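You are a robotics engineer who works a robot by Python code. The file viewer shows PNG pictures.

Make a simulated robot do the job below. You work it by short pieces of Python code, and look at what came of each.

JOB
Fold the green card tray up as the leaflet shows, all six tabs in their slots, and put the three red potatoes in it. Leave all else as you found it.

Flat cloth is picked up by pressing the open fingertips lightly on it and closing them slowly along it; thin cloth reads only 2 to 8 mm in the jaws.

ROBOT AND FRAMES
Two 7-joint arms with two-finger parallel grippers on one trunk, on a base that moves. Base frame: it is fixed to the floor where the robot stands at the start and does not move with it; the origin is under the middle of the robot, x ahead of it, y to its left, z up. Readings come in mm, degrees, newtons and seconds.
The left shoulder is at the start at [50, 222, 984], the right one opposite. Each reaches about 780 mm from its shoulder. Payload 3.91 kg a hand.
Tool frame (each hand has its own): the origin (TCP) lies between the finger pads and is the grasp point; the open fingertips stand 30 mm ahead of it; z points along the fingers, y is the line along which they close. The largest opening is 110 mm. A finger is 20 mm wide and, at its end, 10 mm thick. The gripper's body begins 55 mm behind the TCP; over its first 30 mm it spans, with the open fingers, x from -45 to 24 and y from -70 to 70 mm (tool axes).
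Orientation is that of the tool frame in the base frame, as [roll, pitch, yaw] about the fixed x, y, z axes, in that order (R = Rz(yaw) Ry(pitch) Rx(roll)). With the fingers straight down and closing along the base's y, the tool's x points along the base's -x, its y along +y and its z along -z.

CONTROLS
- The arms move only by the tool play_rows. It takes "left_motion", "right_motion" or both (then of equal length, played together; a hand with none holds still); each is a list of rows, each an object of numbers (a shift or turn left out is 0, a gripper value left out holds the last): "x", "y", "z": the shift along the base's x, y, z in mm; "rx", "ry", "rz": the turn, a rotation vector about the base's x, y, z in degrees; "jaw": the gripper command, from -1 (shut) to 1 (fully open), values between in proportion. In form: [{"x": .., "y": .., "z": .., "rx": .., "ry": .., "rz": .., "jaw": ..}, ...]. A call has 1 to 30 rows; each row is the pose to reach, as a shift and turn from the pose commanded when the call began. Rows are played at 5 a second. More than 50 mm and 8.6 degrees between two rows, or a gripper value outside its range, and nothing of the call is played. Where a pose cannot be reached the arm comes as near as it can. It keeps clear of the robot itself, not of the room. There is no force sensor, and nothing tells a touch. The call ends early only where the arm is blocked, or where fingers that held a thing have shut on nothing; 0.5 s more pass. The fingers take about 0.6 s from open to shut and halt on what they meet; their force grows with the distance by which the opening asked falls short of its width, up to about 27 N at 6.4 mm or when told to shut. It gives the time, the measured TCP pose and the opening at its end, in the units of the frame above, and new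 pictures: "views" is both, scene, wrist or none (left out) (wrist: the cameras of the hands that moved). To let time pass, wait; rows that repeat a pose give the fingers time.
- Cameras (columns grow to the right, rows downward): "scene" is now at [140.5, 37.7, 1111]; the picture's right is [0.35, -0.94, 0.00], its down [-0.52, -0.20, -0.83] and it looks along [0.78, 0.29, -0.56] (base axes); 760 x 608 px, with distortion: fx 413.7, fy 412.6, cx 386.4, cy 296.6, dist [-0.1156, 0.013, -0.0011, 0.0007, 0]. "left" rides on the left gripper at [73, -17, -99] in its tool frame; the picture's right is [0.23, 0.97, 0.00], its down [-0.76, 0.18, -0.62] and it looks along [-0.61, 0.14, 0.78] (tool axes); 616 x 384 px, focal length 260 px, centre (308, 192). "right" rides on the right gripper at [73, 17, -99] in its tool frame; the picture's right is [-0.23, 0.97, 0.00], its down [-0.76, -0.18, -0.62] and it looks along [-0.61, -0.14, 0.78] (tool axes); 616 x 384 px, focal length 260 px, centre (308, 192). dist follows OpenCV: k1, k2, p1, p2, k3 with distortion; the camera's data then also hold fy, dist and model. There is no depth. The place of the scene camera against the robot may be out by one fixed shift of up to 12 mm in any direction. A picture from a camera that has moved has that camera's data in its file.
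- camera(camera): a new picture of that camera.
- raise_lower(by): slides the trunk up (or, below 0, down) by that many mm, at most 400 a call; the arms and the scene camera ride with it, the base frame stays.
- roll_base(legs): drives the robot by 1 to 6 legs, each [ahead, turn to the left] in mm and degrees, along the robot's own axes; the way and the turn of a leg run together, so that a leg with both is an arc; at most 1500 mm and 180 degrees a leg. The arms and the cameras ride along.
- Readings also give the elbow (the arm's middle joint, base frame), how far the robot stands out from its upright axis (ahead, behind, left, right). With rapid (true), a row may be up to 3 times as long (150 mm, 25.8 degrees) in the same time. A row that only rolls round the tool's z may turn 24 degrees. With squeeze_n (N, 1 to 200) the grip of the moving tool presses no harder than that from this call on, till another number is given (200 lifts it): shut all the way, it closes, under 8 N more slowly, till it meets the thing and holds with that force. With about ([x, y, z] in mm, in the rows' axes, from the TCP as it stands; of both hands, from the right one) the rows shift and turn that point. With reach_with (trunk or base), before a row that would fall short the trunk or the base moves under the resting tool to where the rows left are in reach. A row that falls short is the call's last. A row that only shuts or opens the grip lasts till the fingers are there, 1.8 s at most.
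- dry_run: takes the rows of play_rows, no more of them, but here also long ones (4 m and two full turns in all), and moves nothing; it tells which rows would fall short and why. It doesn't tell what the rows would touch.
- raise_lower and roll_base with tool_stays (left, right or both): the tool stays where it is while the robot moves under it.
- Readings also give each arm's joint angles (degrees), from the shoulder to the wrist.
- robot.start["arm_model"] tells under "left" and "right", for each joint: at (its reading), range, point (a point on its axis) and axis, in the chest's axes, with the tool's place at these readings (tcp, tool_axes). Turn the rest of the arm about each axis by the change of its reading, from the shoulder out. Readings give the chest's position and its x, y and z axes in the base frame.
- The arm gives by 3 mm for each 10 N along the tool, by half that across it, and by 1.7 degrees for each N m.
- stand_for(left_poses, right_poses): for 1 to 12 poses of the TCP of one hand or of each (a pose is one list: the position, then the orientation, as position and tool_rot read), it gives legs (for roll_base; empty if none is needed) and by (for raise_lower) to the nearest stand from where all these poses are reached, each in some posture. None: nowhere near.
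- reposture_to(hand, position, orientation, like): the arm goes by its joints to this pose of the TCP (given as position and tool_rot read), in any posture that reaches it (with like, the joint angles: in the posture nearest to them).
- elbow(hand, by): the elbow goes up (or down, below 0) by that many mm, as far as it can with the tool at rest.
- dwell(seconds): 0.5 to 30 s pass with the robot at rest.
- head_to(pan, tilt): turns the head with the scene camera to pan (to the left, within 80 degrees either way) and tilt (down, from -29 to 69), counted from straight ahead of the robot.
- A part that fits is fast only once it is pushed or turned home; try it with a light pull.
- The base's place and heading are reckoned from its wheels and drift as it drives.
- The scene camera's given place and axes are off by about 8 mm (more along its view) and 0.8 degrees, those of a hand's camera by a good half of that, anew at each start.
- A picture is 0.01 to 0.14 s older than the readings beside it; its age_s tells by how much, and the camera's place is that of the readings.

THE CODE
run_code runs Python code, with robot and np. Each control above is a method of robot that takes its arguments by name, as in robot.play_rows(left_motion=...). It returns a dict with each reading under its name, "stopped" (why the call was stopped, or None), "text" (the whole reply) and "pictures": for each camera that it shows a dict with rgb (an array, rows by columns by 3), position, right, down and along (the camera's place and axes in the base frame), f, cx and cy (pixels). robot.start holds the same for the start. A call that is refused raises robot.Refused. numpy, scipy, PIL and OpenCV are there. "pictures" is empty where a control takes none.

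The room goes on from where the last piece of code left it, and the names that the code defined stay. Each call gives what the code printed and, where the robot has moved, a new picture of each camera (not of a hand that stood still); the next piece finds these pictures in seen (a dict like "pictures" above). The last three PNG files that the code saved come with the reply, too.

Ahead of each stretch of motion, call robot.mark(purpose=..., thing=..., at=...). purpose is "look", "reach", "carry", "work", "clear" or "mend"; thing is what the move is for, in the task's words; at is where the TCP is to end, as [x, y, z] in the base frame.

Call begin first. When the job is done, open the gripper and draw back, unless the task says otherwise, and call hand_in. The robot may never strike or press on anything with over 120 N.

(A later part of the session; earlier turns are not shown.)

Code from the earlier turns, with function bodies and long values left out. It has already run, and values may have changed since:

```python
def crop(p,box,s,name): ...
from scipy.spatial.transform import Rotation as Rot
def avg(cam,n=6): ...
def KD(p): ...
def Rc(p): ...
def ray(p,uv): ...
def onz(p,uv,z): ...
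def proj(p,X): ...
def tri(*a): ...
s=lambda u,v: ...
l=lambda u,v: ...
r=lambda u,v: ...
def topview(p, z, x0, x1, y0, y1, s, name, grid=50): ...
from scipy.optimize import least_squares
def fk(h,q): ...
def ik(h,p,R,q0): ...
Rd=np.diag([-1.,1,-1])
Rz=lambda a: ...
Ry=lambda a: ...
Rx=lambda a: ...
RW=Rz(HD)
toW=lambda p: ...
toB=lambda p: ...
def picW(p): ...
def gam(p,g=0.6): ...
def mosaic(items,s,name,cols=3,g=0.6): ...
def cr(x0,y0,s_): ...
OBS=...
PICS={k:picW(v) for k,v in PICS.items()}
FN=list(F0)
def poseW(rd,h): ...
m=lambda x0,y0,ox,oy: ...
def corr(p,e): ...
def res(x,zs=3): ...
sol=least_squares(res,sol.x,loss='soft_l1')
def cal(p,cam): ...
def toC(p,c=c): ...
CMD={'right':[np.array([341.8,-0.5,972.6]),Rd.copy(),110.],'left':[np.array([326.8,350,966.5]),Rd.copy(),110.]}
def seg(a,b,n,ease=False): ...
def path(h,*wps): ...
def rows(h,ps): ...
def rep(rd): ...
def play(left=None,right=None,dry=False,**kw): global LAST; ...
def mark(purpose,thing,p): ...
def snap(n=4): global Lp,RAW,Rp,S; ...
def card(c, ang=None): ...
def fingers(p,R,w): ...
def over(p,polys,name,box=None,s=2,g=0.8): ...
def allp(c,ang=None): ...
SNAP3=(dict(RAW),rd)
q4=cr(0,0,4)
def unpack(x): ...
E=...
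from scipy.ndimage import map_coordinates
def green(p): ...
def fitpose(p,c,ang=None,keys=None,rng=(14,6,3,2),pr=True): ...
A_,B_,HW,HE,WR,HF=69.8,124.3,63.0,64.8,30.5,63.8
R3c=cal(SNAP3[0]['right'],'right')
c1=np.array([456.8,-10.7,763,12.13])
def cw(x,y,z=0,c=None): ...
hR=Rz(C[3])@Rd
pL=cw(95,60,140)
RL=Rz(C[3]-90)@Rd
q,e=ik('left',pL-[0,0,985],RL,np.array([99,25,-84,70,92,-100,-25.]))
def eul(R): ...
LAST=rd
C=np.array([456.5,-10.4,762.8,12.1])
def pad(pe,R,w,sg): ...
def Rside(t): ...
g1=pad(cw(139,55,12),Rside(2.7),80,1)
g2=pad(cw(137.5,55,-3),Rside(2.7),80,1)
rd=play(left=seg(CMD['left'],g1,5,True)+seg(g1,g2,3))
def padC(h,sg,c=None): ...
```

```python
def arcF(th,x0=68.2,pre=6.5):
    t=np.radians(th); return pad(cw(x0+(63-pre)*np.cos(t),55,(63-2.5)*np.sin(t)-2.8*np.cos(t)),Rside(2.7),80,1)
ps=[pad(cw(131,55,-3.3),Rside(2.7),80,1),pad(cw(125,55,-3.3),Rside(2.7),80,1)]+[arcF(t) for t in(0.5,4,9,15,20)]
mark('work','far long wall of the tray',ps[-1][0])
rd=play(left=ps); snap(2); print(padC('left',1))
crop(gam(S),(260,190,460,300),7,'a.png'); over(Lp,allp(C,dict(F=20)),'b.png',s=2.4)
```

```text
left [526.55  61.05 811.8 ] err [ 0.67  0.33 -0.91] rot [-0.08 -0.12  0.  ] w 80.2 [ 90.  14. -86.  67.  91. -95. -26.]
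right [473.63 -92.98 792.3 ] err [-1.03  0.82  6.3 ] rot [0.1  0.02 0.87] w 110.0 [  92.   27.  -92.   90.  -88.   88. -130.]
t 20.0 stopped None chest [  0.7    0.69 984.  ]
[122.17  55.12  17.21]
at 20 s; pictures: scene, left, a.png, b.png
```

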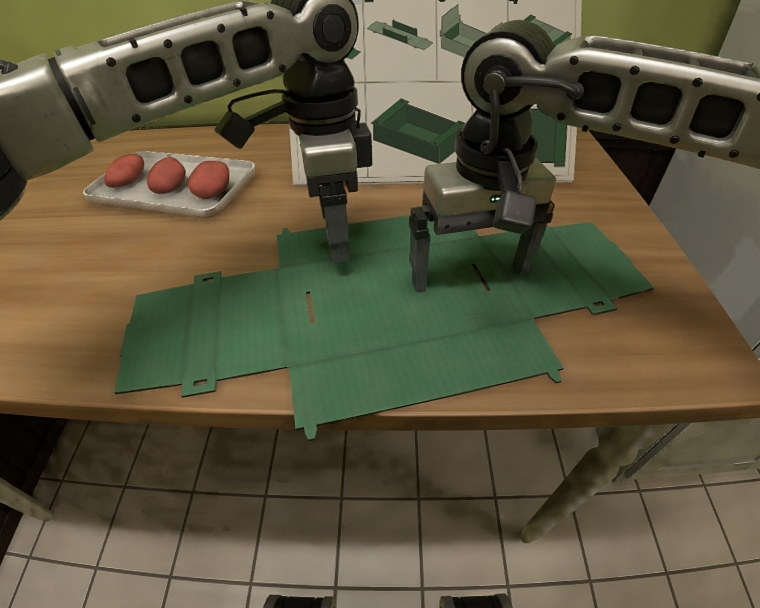

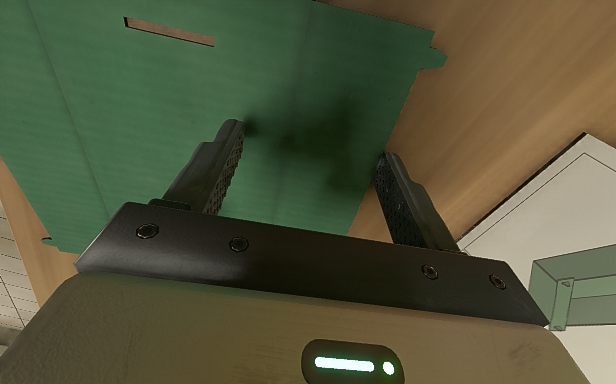

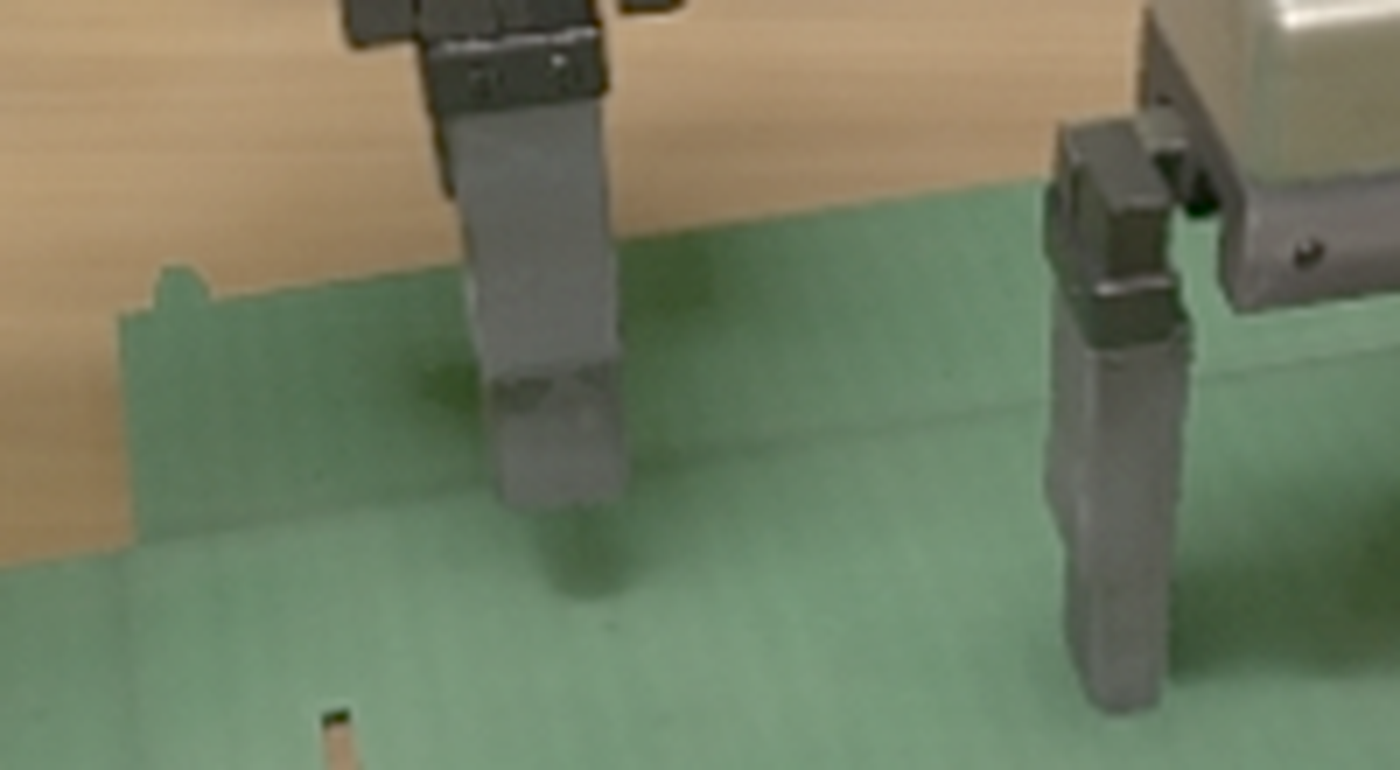

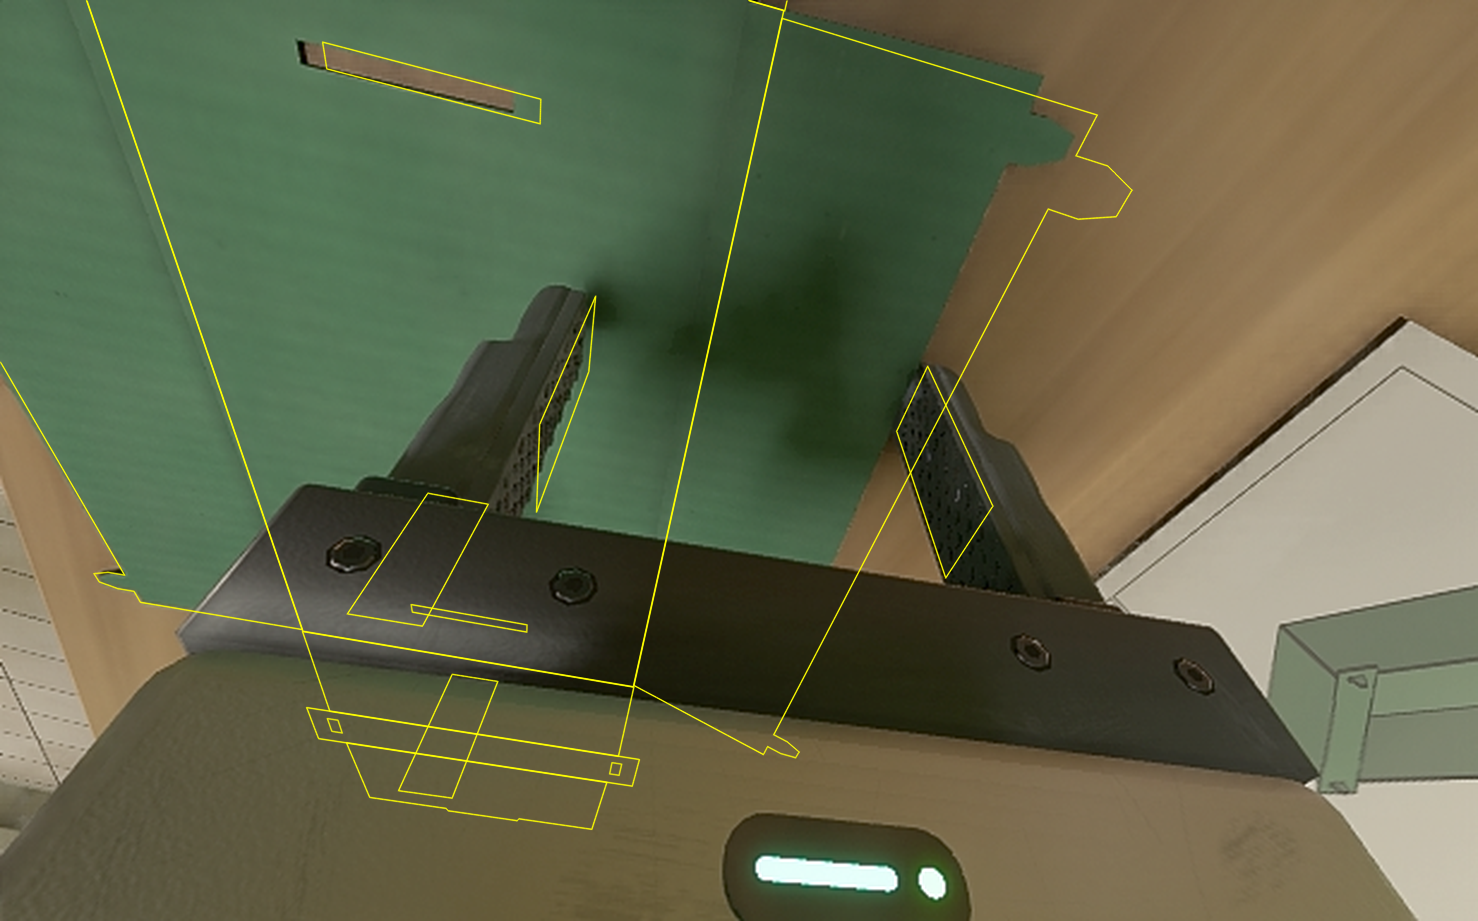

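```python
AK=['N','F','L1','L2','L3','R1','R2','R3']
ST=dict(x=C[0],y=C[1],z=C[2],yaw=C[3],rx=0,ry=0,**{k:0 for k in AK})
def cardS(st):
    P=card(np.zeros(4),{k:st[k] for k in AK}); R=Rz(st['yaw'])@Ry(st['ry'])@Rx(st['rx'])
    return {k:v@R.T+[st['x'],st['y'],st['z']] for k,v in P.items()}
def fit(ps,st,free,keys=AK,rng=(10,6,3,2)):
    st=dict(st); Gs=[green(p) for p in ps]
    for rg in rng:
        P=cardS(st); data=[]
        for p,G in zip(ps,Gs):
            V=p['rgb'][...,0].astype(float); idx=[];nrm=[];tg=[];off=0
            for k in keys:
                X=P[k]
                for i in range(len(X)):
                    i2=(i+1)%len(X); a,b=X[i],X[i2]; ln=np.linalg.norm(b-a)
                    if ln<15: continue
                    for t in np.arange(4,ln-3,4)/ln:
                        x=a+(b-a)*t
                        xc=(x-p['position'])@Rc(p)
                        if xc[2]<10 or np.hypot(*xc[:2])>1.5*xc[2]: continue
                        uv=proj(p,[x,x+(b-a)/ln]); d=uv[1]-uv[0]; n=np.array([d[1],-d[0]])/np.linalg.norm(d)
                        ss=np.arange(-rg-3,rg+3.01,0.25); q=uv[0]+ss[:,None]*n-0.5
                        if q.min()<0 or q[:,0].max()>G.shape[1]-1 or q[:,1].max()>G.shape[0]-1: continue
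                        g=map_coordinates(G,[q[:,1],q[:,0]],order=1)
                        if g[0]<g[-1]: g=g[::-1]; n=-n
                        if g[0]<10 or g[-1]>-12: continue
                        th=g[0]*0.5; j=np.argmax(g<th)
                        v=map_coordinates(V,(uv[0]+(ss[j]+np.arange(0,2.5,.25))[:,None]*n-0.5).T[::-1],order=1)
                        if v.min()>0.75*v[0]: th=(g[0]+g[-1])/2; j=np.argmax(g<th)
                        s0=ss[j-1]+0.25*(g[j-1]-th)/(g[j-1]-g[j]); idx.append((off+i,off+i2,t));nrm.append(n);tg.append(uv[0]+s0*n)
                off+=len(X)
            if idx: data.append((p,np.array(idx),np.array(nrm),np.array(tg)))
        y0=np.array([st[k] for k in free],float)
        def f(y):
            s2=dict(st); s2.update(zip(free,y)); P=cardS(s2); X=np.vstack([P[k] for k in keys]); o=[]
            for p,ix,nrm,tg in data:
                x=X[ix[:,0].astype(int)]*(1-ix[:,2:])+X[ix[:,1].astype(int)]*ix[:,2:]; o.append(((proj(p,x)-tg)*nrm).sum(1))
            return np.r_[np.concatenate(o),(y-y0)*0.05]
        so=least_squares(f,y0,loss='soft_l1',f_scale=0.5); st.update(zip(free,so.x))
    print('fit',{k:round(float(st[k]),1) for k in free},[len(d[1]) for d in data],np.median(np.abs(so.fun)).round(2)); return st
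def ov(p,st,name,box=None,s=2.4,g=0.8):
    out=list(cardS(st).values())
    for h in('left','right'): out+=list(fingers(*poseW(LAST,h),LAST[h+'_width']).values())
    over(p,out,name,box,s,g)
st=dict(ST,x=453,yaw=13.5,F=10)
st=fit([S,Lp,Rp],st,['x','y','z','yaw','rx','ry','F','N','L1','R1'])
ov(S,st,'a.png',(90,170,690,450),2.5); ov(Lp,st,'b.png')
```

```text
fit {'x': 452.5, 'y': -12.1, 'z': 761.9, 'yaw': 13.8, 'rx': 0.1, 'ry': 0.2, 'F': 1.2, 'N': -0.8, 'L1': 0.2, 'R1': 0.5} [322, 61, 52] 0.13
at 20 s; pictures: a.png, b.png
```

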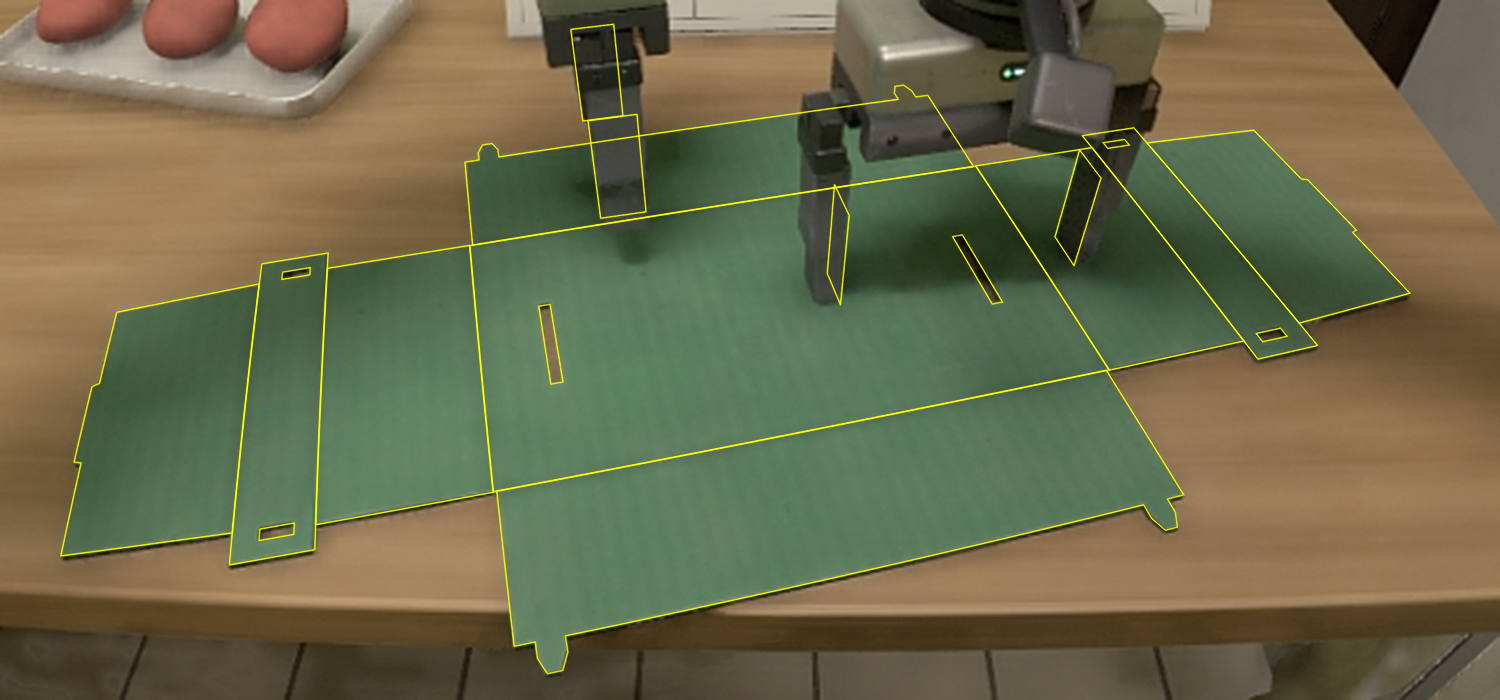

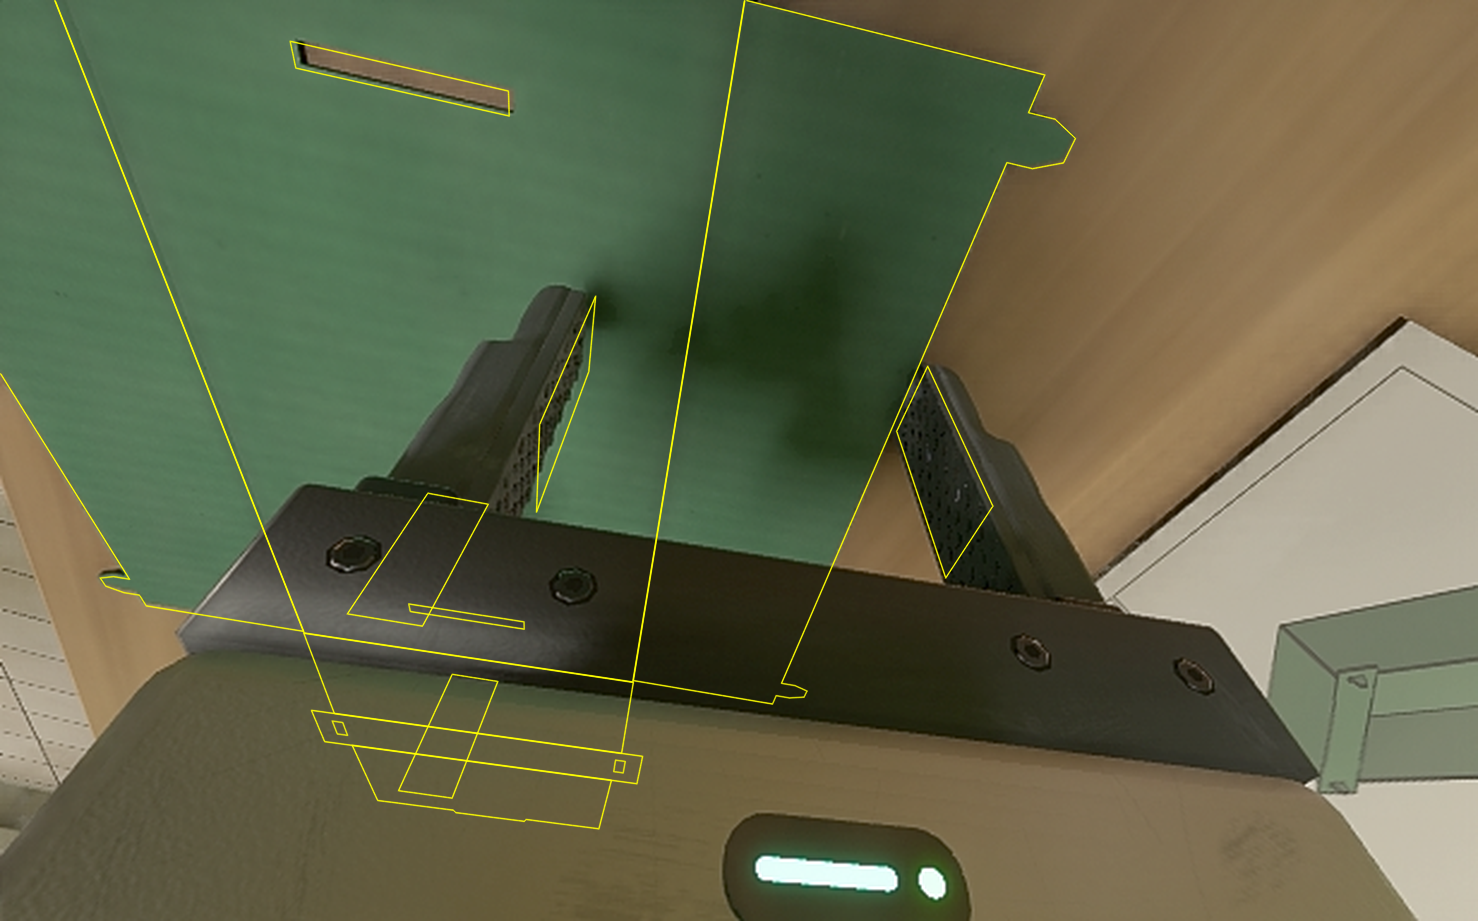

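```python
C=np.array([452.5,-12.1,762.6,13.8]); ST=dict(ST,x=C[0],y=C[1],z=C[2],yaw=C[3])
f_=lambda x,z,y=32:pad(cw(x,y,z),Rside(2.4),80,1)
ps=[f_(132,14,44),f_(137,6),f_(137,-1),f_(135,-3.6),f_(132,-3.6),f_(129.5,-3.3),f_(128.7,-1),f_(128,2),f_(127.3,5)]
mark('mend','far long wall of the tray',ps[-1][0])
hr=[CMD['right'][0]+[0,0,-4.5],CMD['right'][1],110]
rd=play(left=ps,right=seg(CMD['right'],hr,3)); snap(2); print(padC('left',1))
st=fit([S,Lp,Rp],dict(ST,F=5),['x','y','z','yaw','ry','F'])
ov(Lp,st,'b.png')
```

```text
left [534.1   41.82 797.7 ] err [ 3.2   1.71 -1.55] rot [ 0.22 -0.87  0.2 ] w 81.8 [ 88.  10. -86.  62.  88. -93. -24.]
right [473.55 -92.63 792.3 ] err [-1.11  1.17 10.8 ] rot [0.05 0.22 1.07] w 110.1 [  92.   27.  -92.   90.  -88.   88. -131.]
t 22.0 stopped None chest [  0.65   0.82 984.  ]
[132.21  33.04   4.04]
fit {'x': 452.1, 'y': -11.9, 'z': 762.1, 'yaw': 14.1, 'ry': -0.4, 'F': 5.6} [320, 35, 54] 0.44
at 22 s; pictures: scene, left, b.png
```

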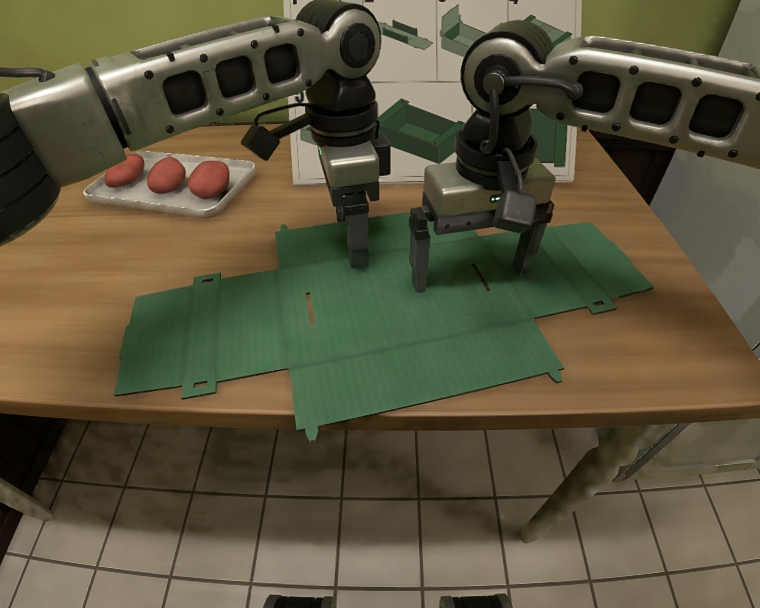

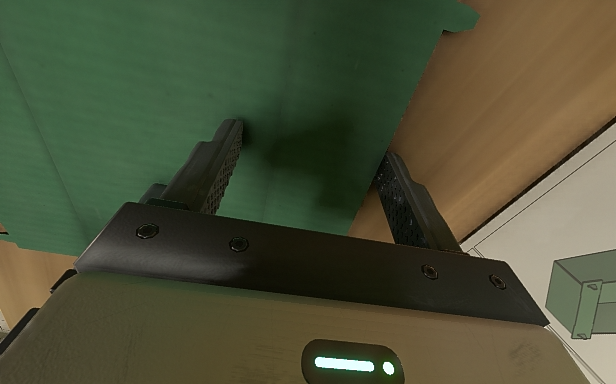

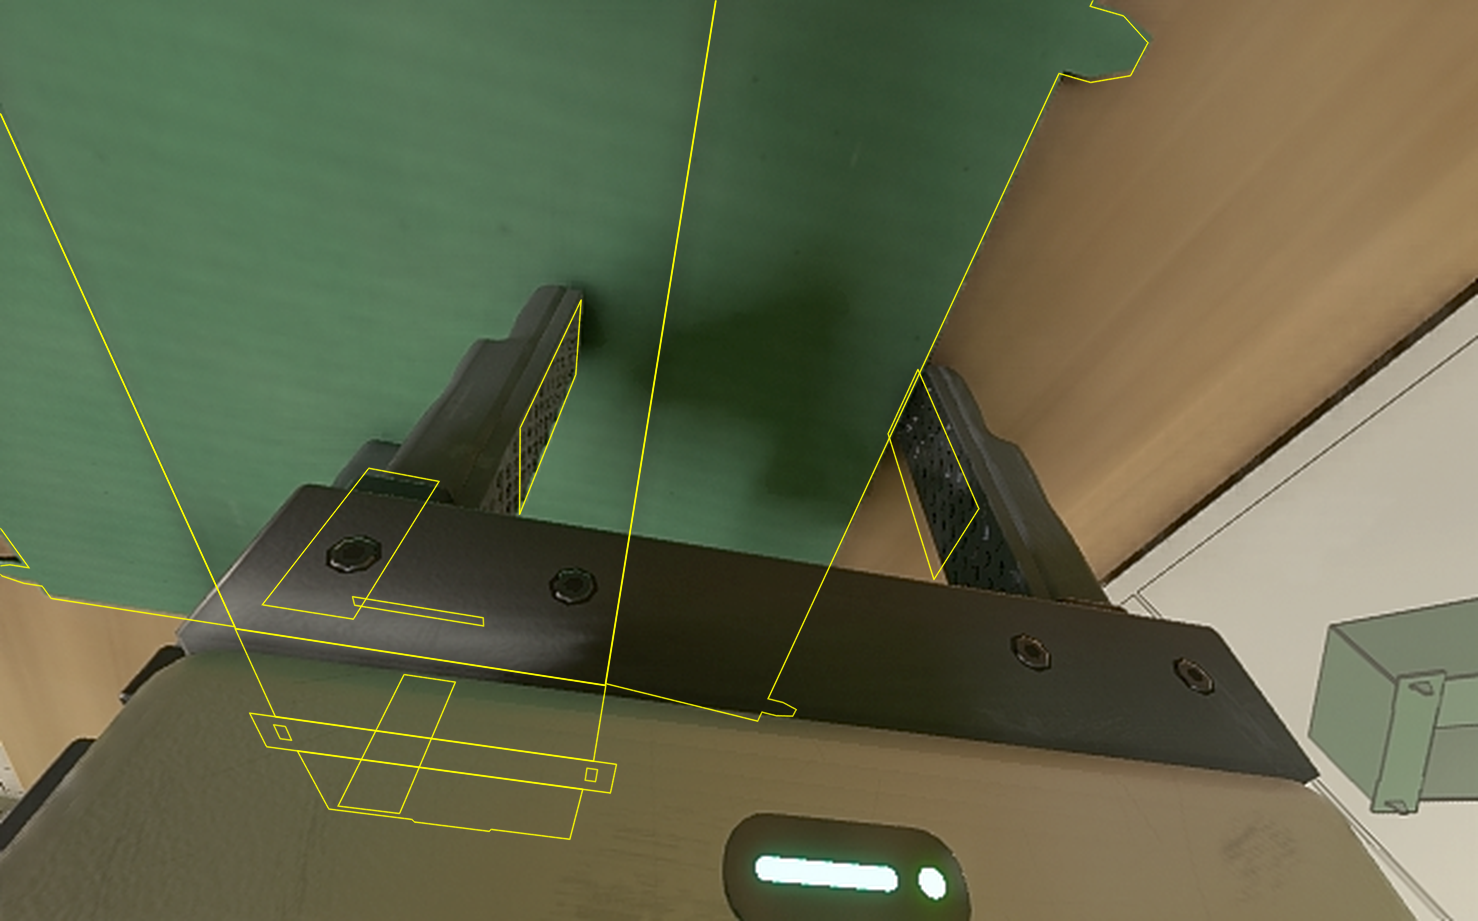

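```python
def arcF(th,r):
    t=np.radians(th); return f_(69.3+r*np.cos(t),r*np.sin(t)-0.5)
ps=[arcF(t,r_) for t,r_ in((10,58),(16,57.9),(23,57.8),(30,57.7),(37,57.6),(44,57.5),(50,57.5))]
mark('work','far long wall of the tray',ps[-1][0])
rd=play(left=ps); snap(2); print(padC('left',1))
st=fit([S,Lp,Rp],dict(st,F=50),['x','y','z','yaw','ry','F'])
ov(Lp,st,'b.png')
```

```text
left [510.49  34.61 838.6 ] err [ 0.02 -0.48  0.8 ] rot [-0.07 -0.12 -0.1 ] w 80.1 [ 92.  12. -85.  69.  92. -97. -19.]
right [473.48 -92.28 792.2 ] err [-1.18  1.52 10.7 ] rot [0.   0.   1.17] w 110.1 [  91.   27.  -93.   90.  -89.   88. -131.]
t 23.9 stopped None chest [ -0.95   0.05 984.5 ]
[106.27  31.4   44.42]
fit {'x': 451.5, 'y': -11.8, 'z': 762.1, 'yaw': 14.3, 'ry': -0.4, 'F': 43.7} [282, 62, 54] 0.43
at 24 s; pictures: scene, left, b.png
```

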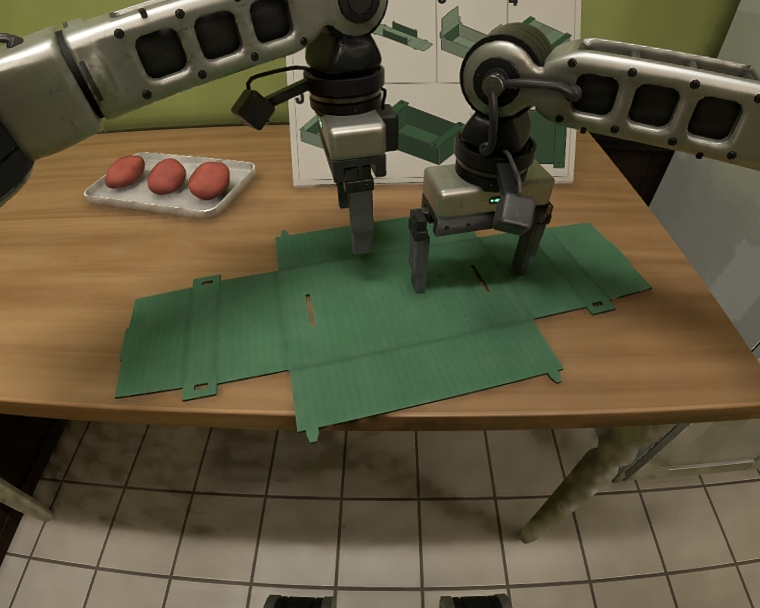

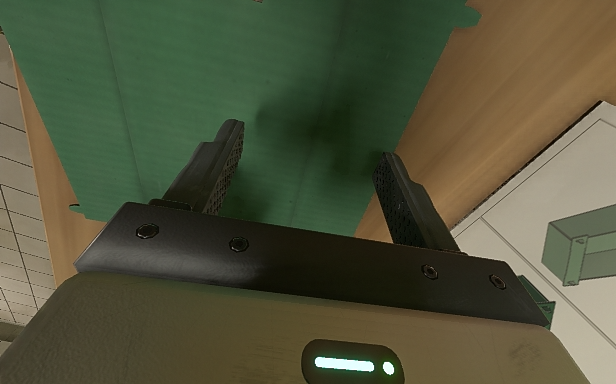

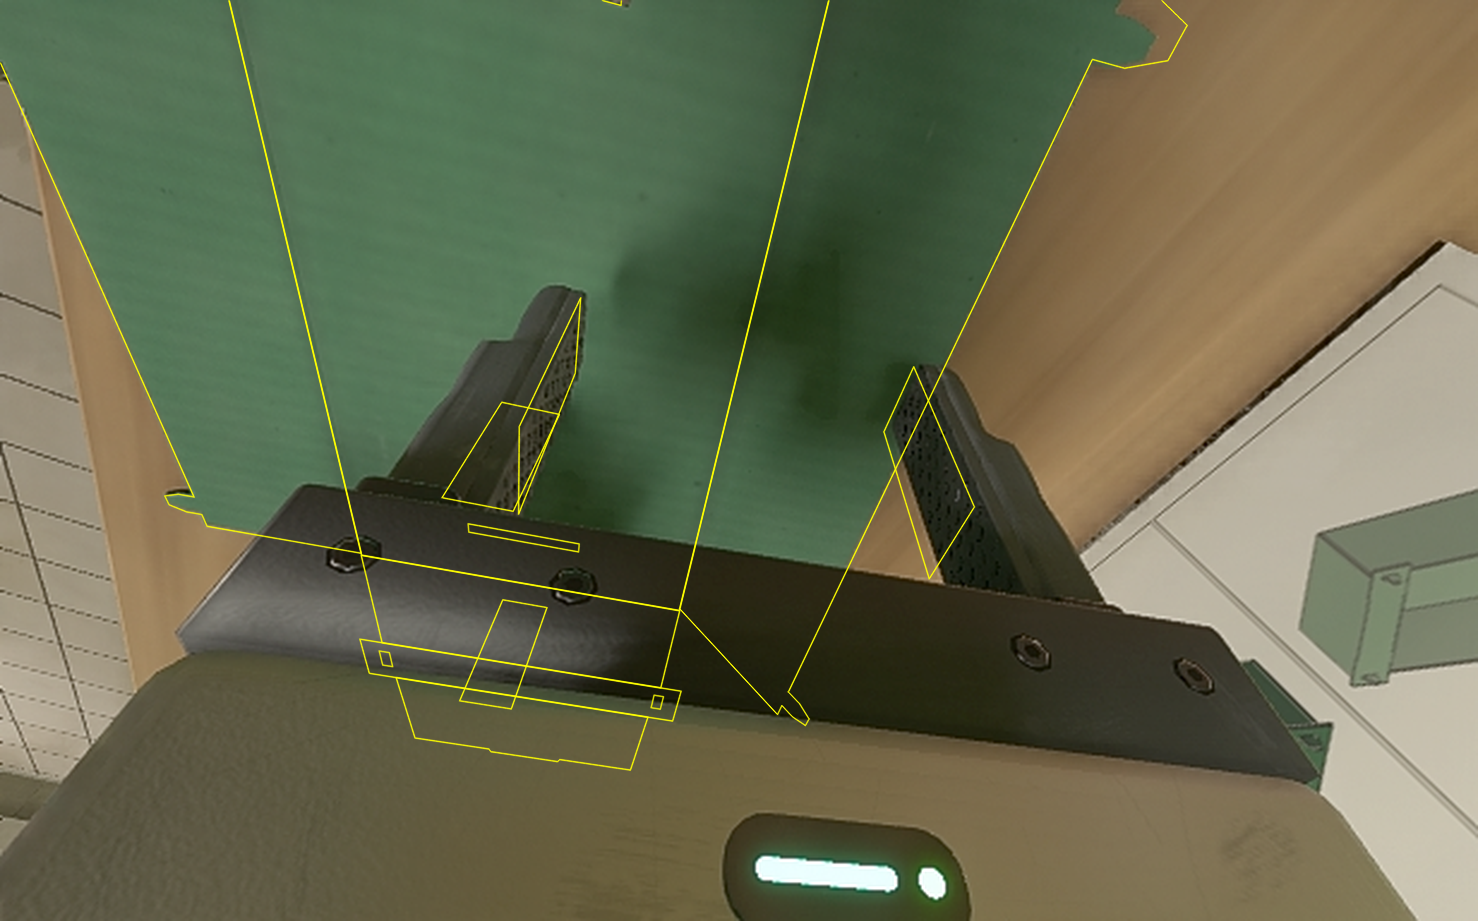

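```python
st=fit([S,Lp,Rp],dict(st,F=3,ry=0),['x','y','z','yaw','ry','F','N'])
ov(S,st,'a.png',(250,190,460,300),6); ov(Rp,st,'b.png'); ov(Lp,st,'c.png')
```

```text
fit {'x': 451.4, 'y': -11.7, 'z': 762.5, 'yaw': 14.4, 'ry': 0.1, 'F': 1.4, 'N': -1.6} [319, 71, 55] 0.33
at 24 s; pictures: a.png, b.png, c.png
```

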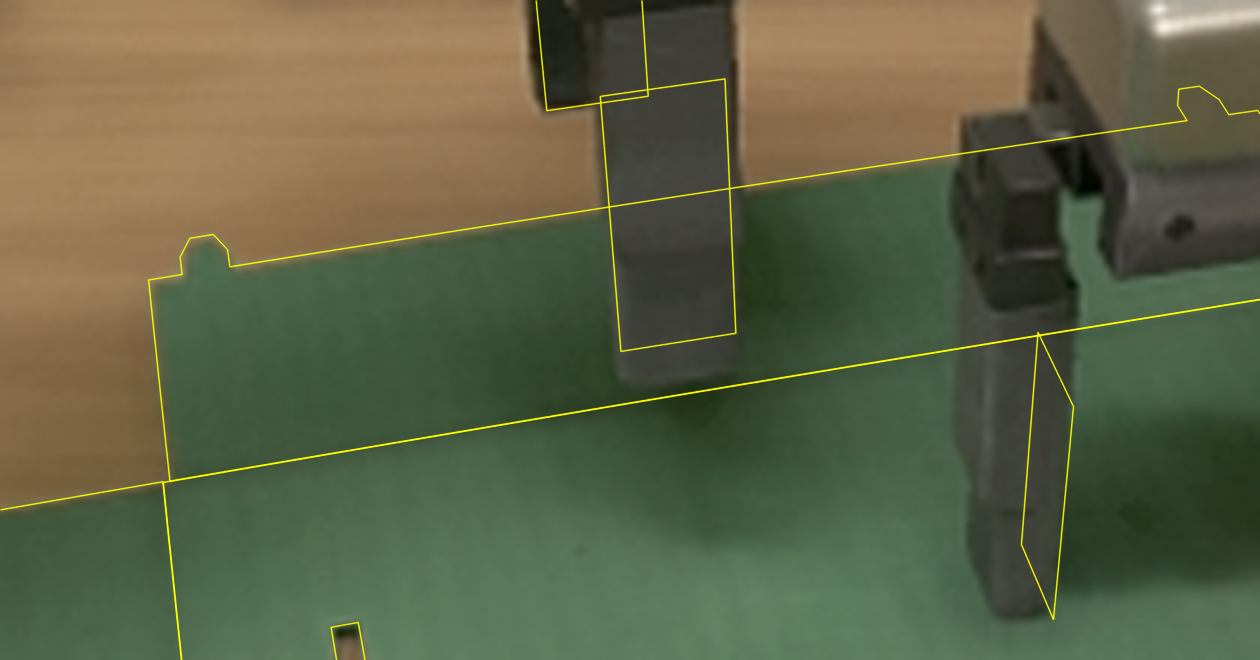

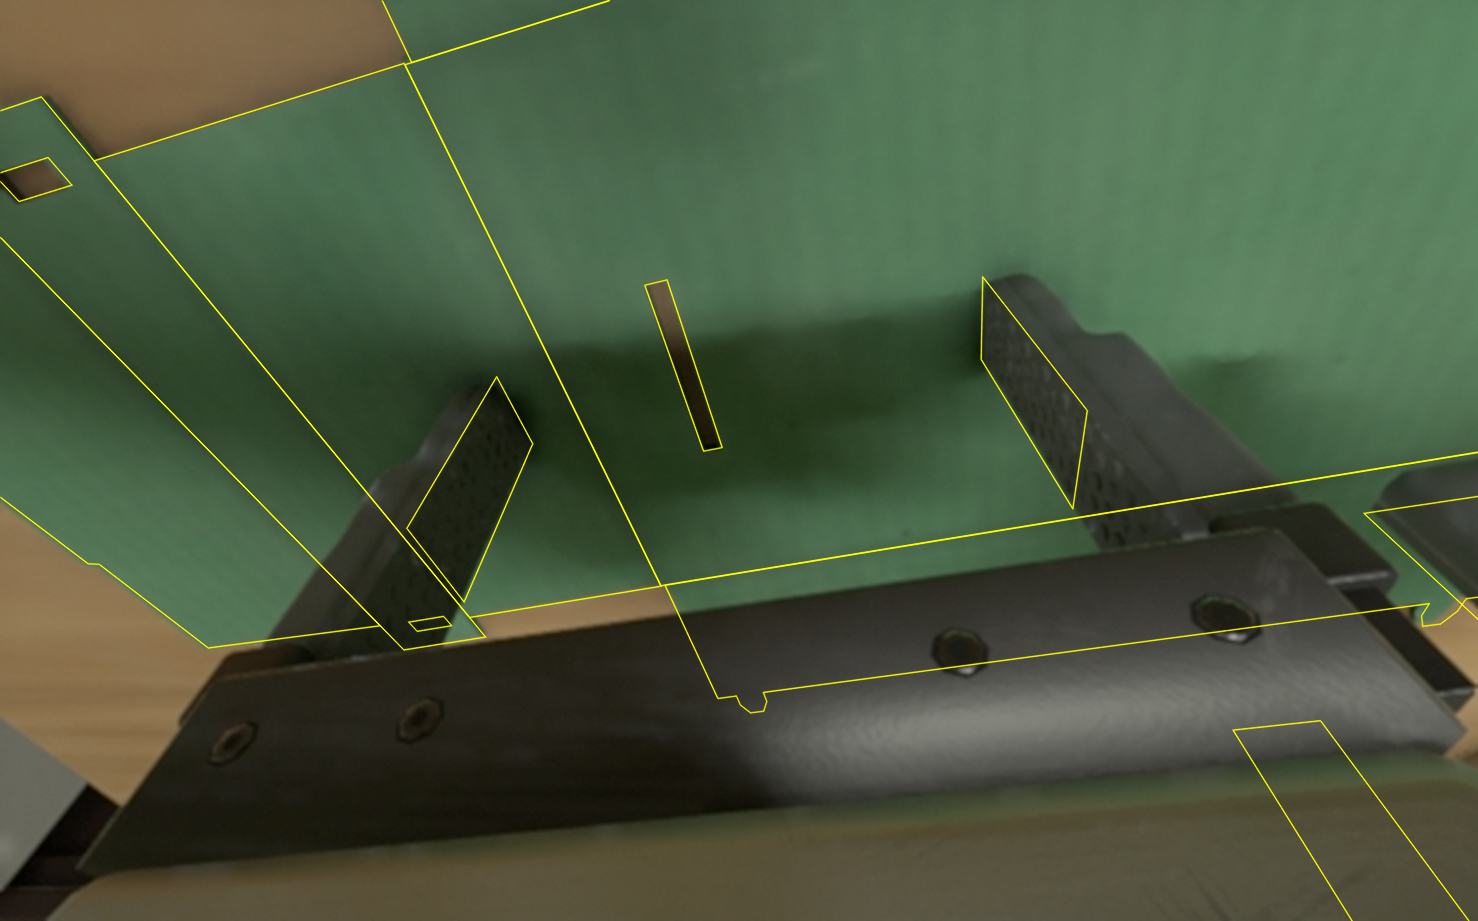

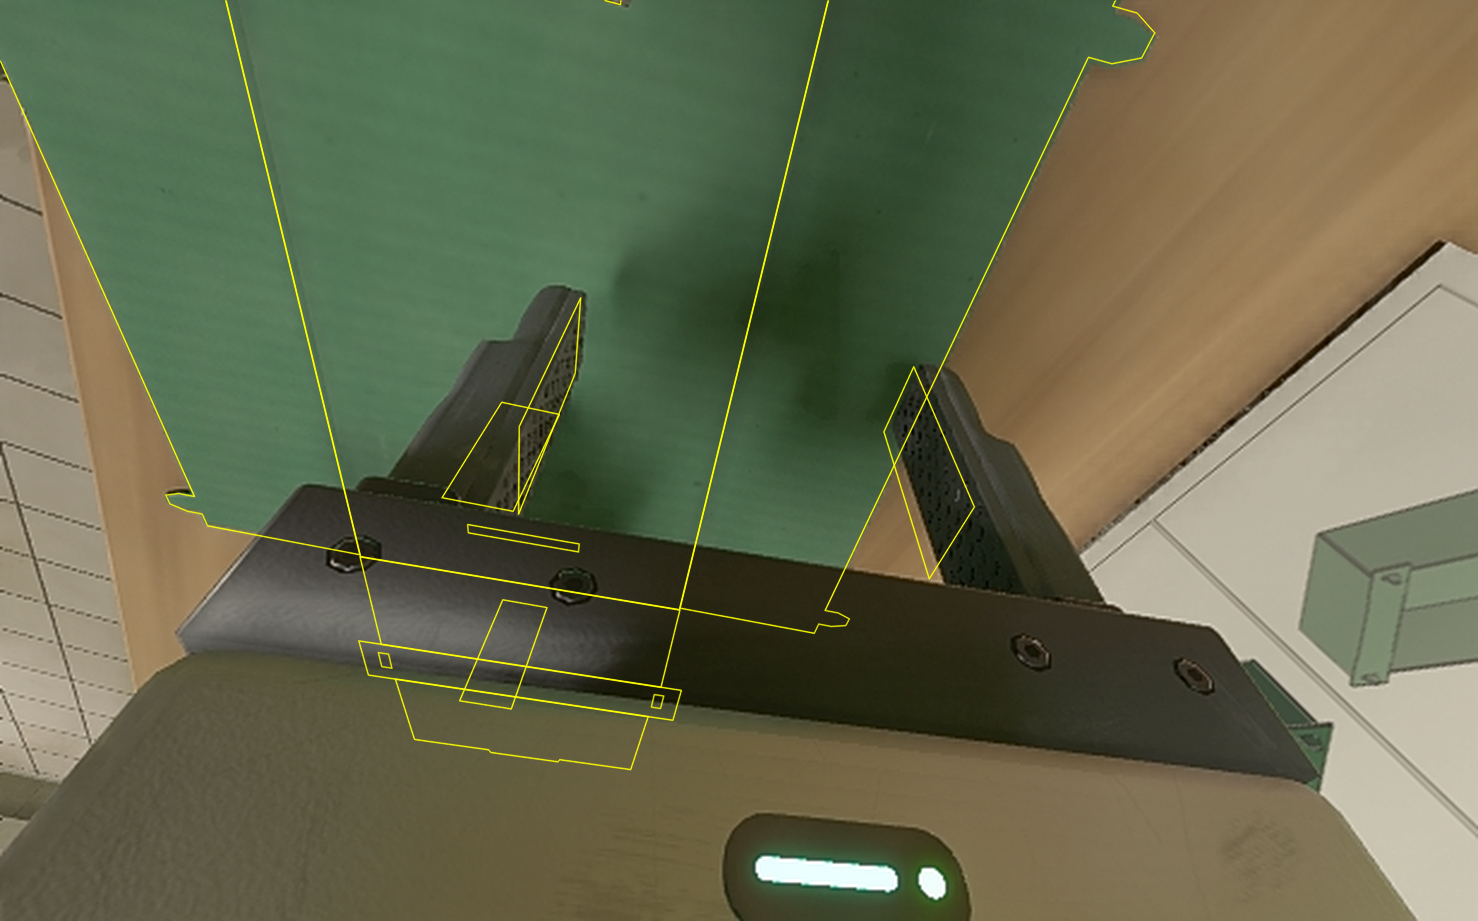

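```python
C=np.array([451.6,-11.8,762.6,14.35]); ST=dict(ST,x=C[0],y=C[1],z=C[2],yaw=C[3])
topview(S,761,260,380,-60,140,6,'a.png',10); topview(Lp,761,260,380,-120,80,6,'b.png',10)
```

```text
at 24 s; pictures: a.png, b.png
```

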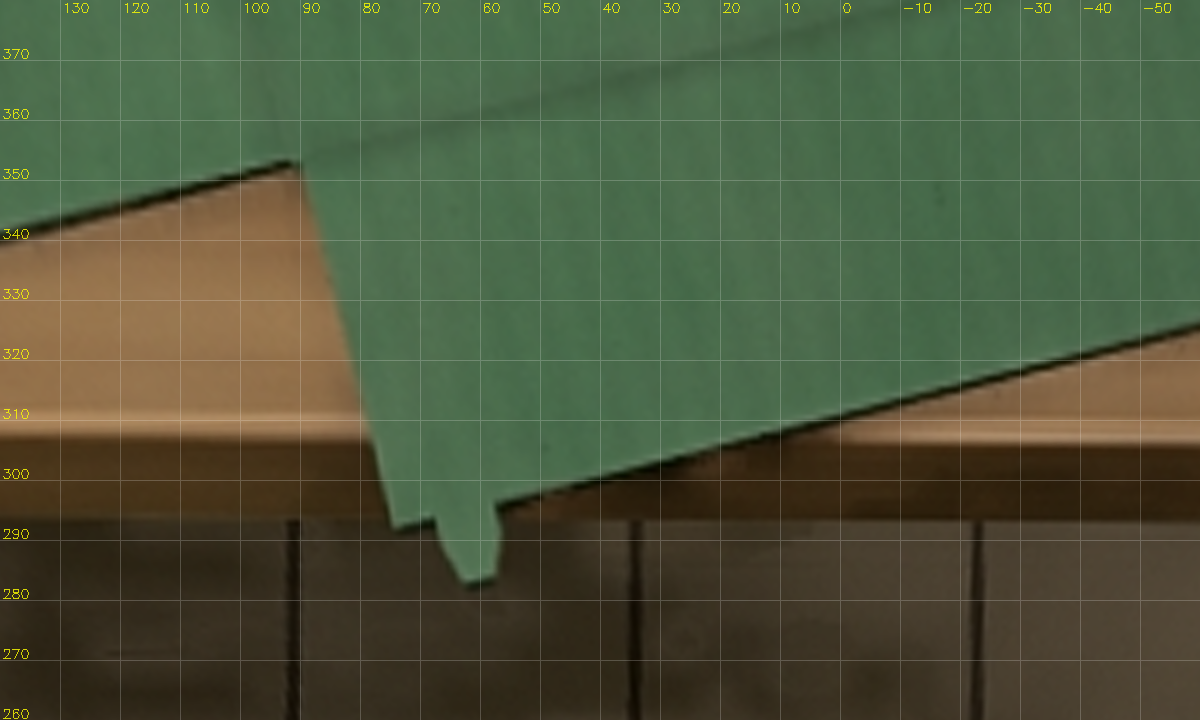

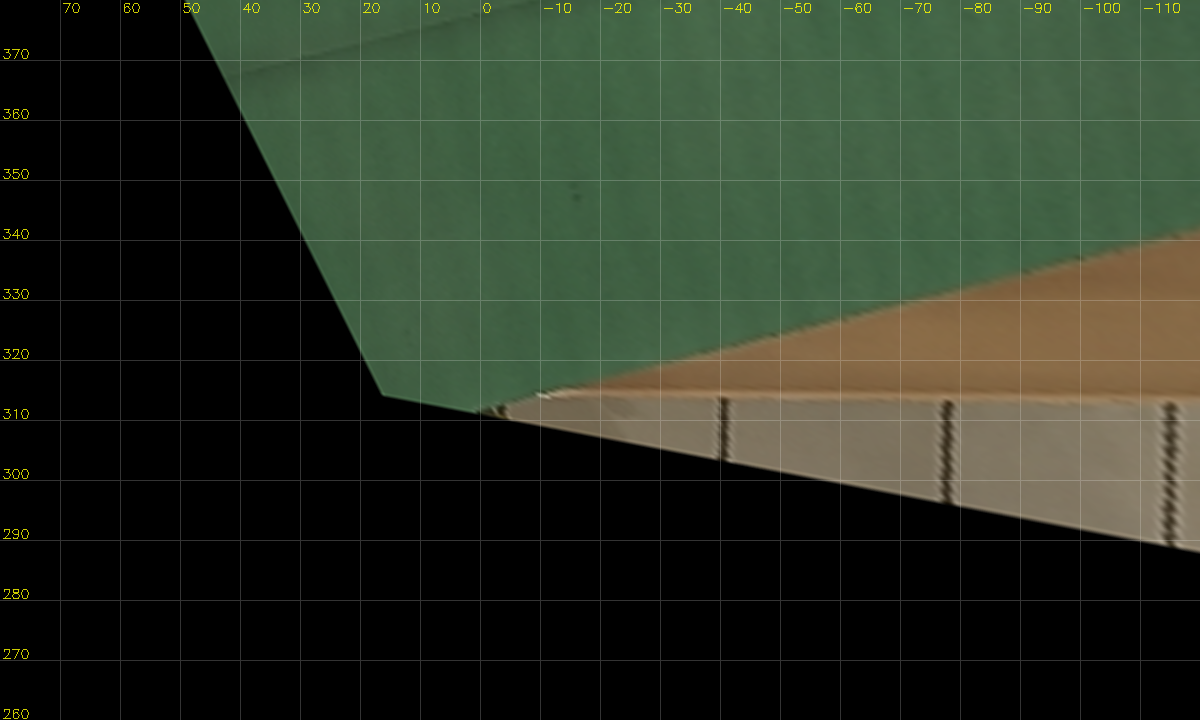

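```python
def wallpose(sx,th,s_,tau,y,w=60,out=0):
    t=np.radians(th); ta=np.radians(tau)
    ex=A_+HW*np.cos(t)+2.3*np.sin(t)-s_*np.sin(ta)+out; ez=HW*np.sin(t)-2.3*np.cos(t)-s_*np.cos(ta)
    return pad(cw(sx*ex,y,ez),Rside(sx*tau),w,sx)
a1=wallpose(-1,0,-22,25,92,out=3); a2=wallpose(-1,0,10,25,92,out=3)
ps=seg(CMD['left'],a1,9,True)+seg(a1,a2,3)
ps2=[wallpose(-1,t,s_,ta,92) for t,s_,ta in((1,10,25),(7,10.5,25),(14,11,25),(22,12,24),(31,14,22),(40,17,20))]
play(left=ps+ps2,dry=True)
for g in(a1,a2): 
    q,e=ik('left',g[0]-[0,0,985],g[1],np.array([88,26,-89,121,89,-91,5.])); print(q,e,fk('left',q)[2][3],fk('left',q)[2][5])
```

```text
every row is in reach
[  94.47   16.84  -91.5   134.52   74.03 -103.41   40.17] 0.009513206158092887 [339.79 289.24  22.07] [224.47  25.     7.28]
[  90.04   18.58  -95.12  132.93   66.89 -101.82   37.41] 0.009619466881150767 [338.44 298.09  -1.6 ] [237.57  28.35 -21.72]
at 24 s; pictures: scene
```

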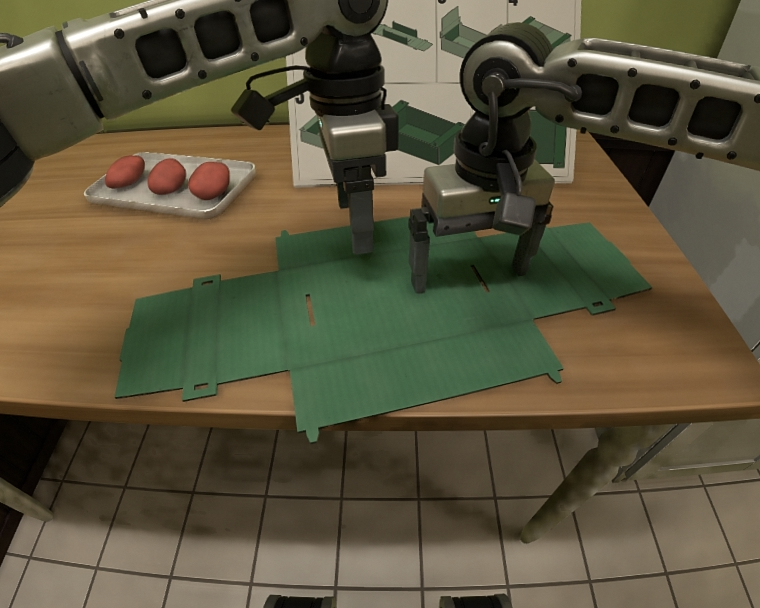

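```python
mark('reach','near long wall of the tray',a2[0]); rd=play(left=ps); print(padC('left',-1))
Lq=cal(avg('left',2),'left'); ov(Lq,ST,'a.png')
if not rd['stopped'] and np.linalg.norm(poseW(rd,'left')[0]-CMD['left'][0])<3:
    mark('work','near long wall of the tray',ps2[-1][0]); rd=play(left=ps2); snap(2); print(padC('left',-1))
    st=fit([S,Lp,Rp],dict(ST,N=40),['x','y','z','yaw','ry','N']); ov(Lp,st,'b.png')
```

```text
left [315.8   47.59 791.  ] err [ 0.41 -0.73 -0.1 ] rot [-0.19 -0.05 -0.05] w 58.8 [  98.   18. -101.  133.   70.  -95.   40.]
right [473.61 -92.22 792.3 ] err [-1.05  1.58 10.8 ] rot [ 0.12 -0.08  1.17] w 110.1 [  92.   27.  -92.   90.  -88.   88. -131.]
t 26.8 stopped None chest [ -0.65   0.26 984.3 ]
[-130.82   91.07  -11.21]
left [332.43  55.09 822.8 ] err [-3.57  1.51 -1.01] rot [ 0.29  0.49 -0.55] w 60.4 [100.  23. -95. 129.  80. -94.  29.]
right [477.1 -92.1 792.1] err [ 2.44  1.7  10.6 ] rot [ 0.22 -0.57 -0.83] w 110.0 [  92.   27.  -92.   89.  -89.   88. -129.]
t 28.4 stopped None chest [ -0.41   0.59 984.3 ]
[-117.26   94.79   21.81]
fit {'x': 458.1, 'y': -10.4, 'z': 762.1, 'yaw': 12.2, 'ry': 0.4, 'N': 41.2} [148, 84, 54] 0.24
at 28 s; pictures: scene, left, a.png, b.png
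```

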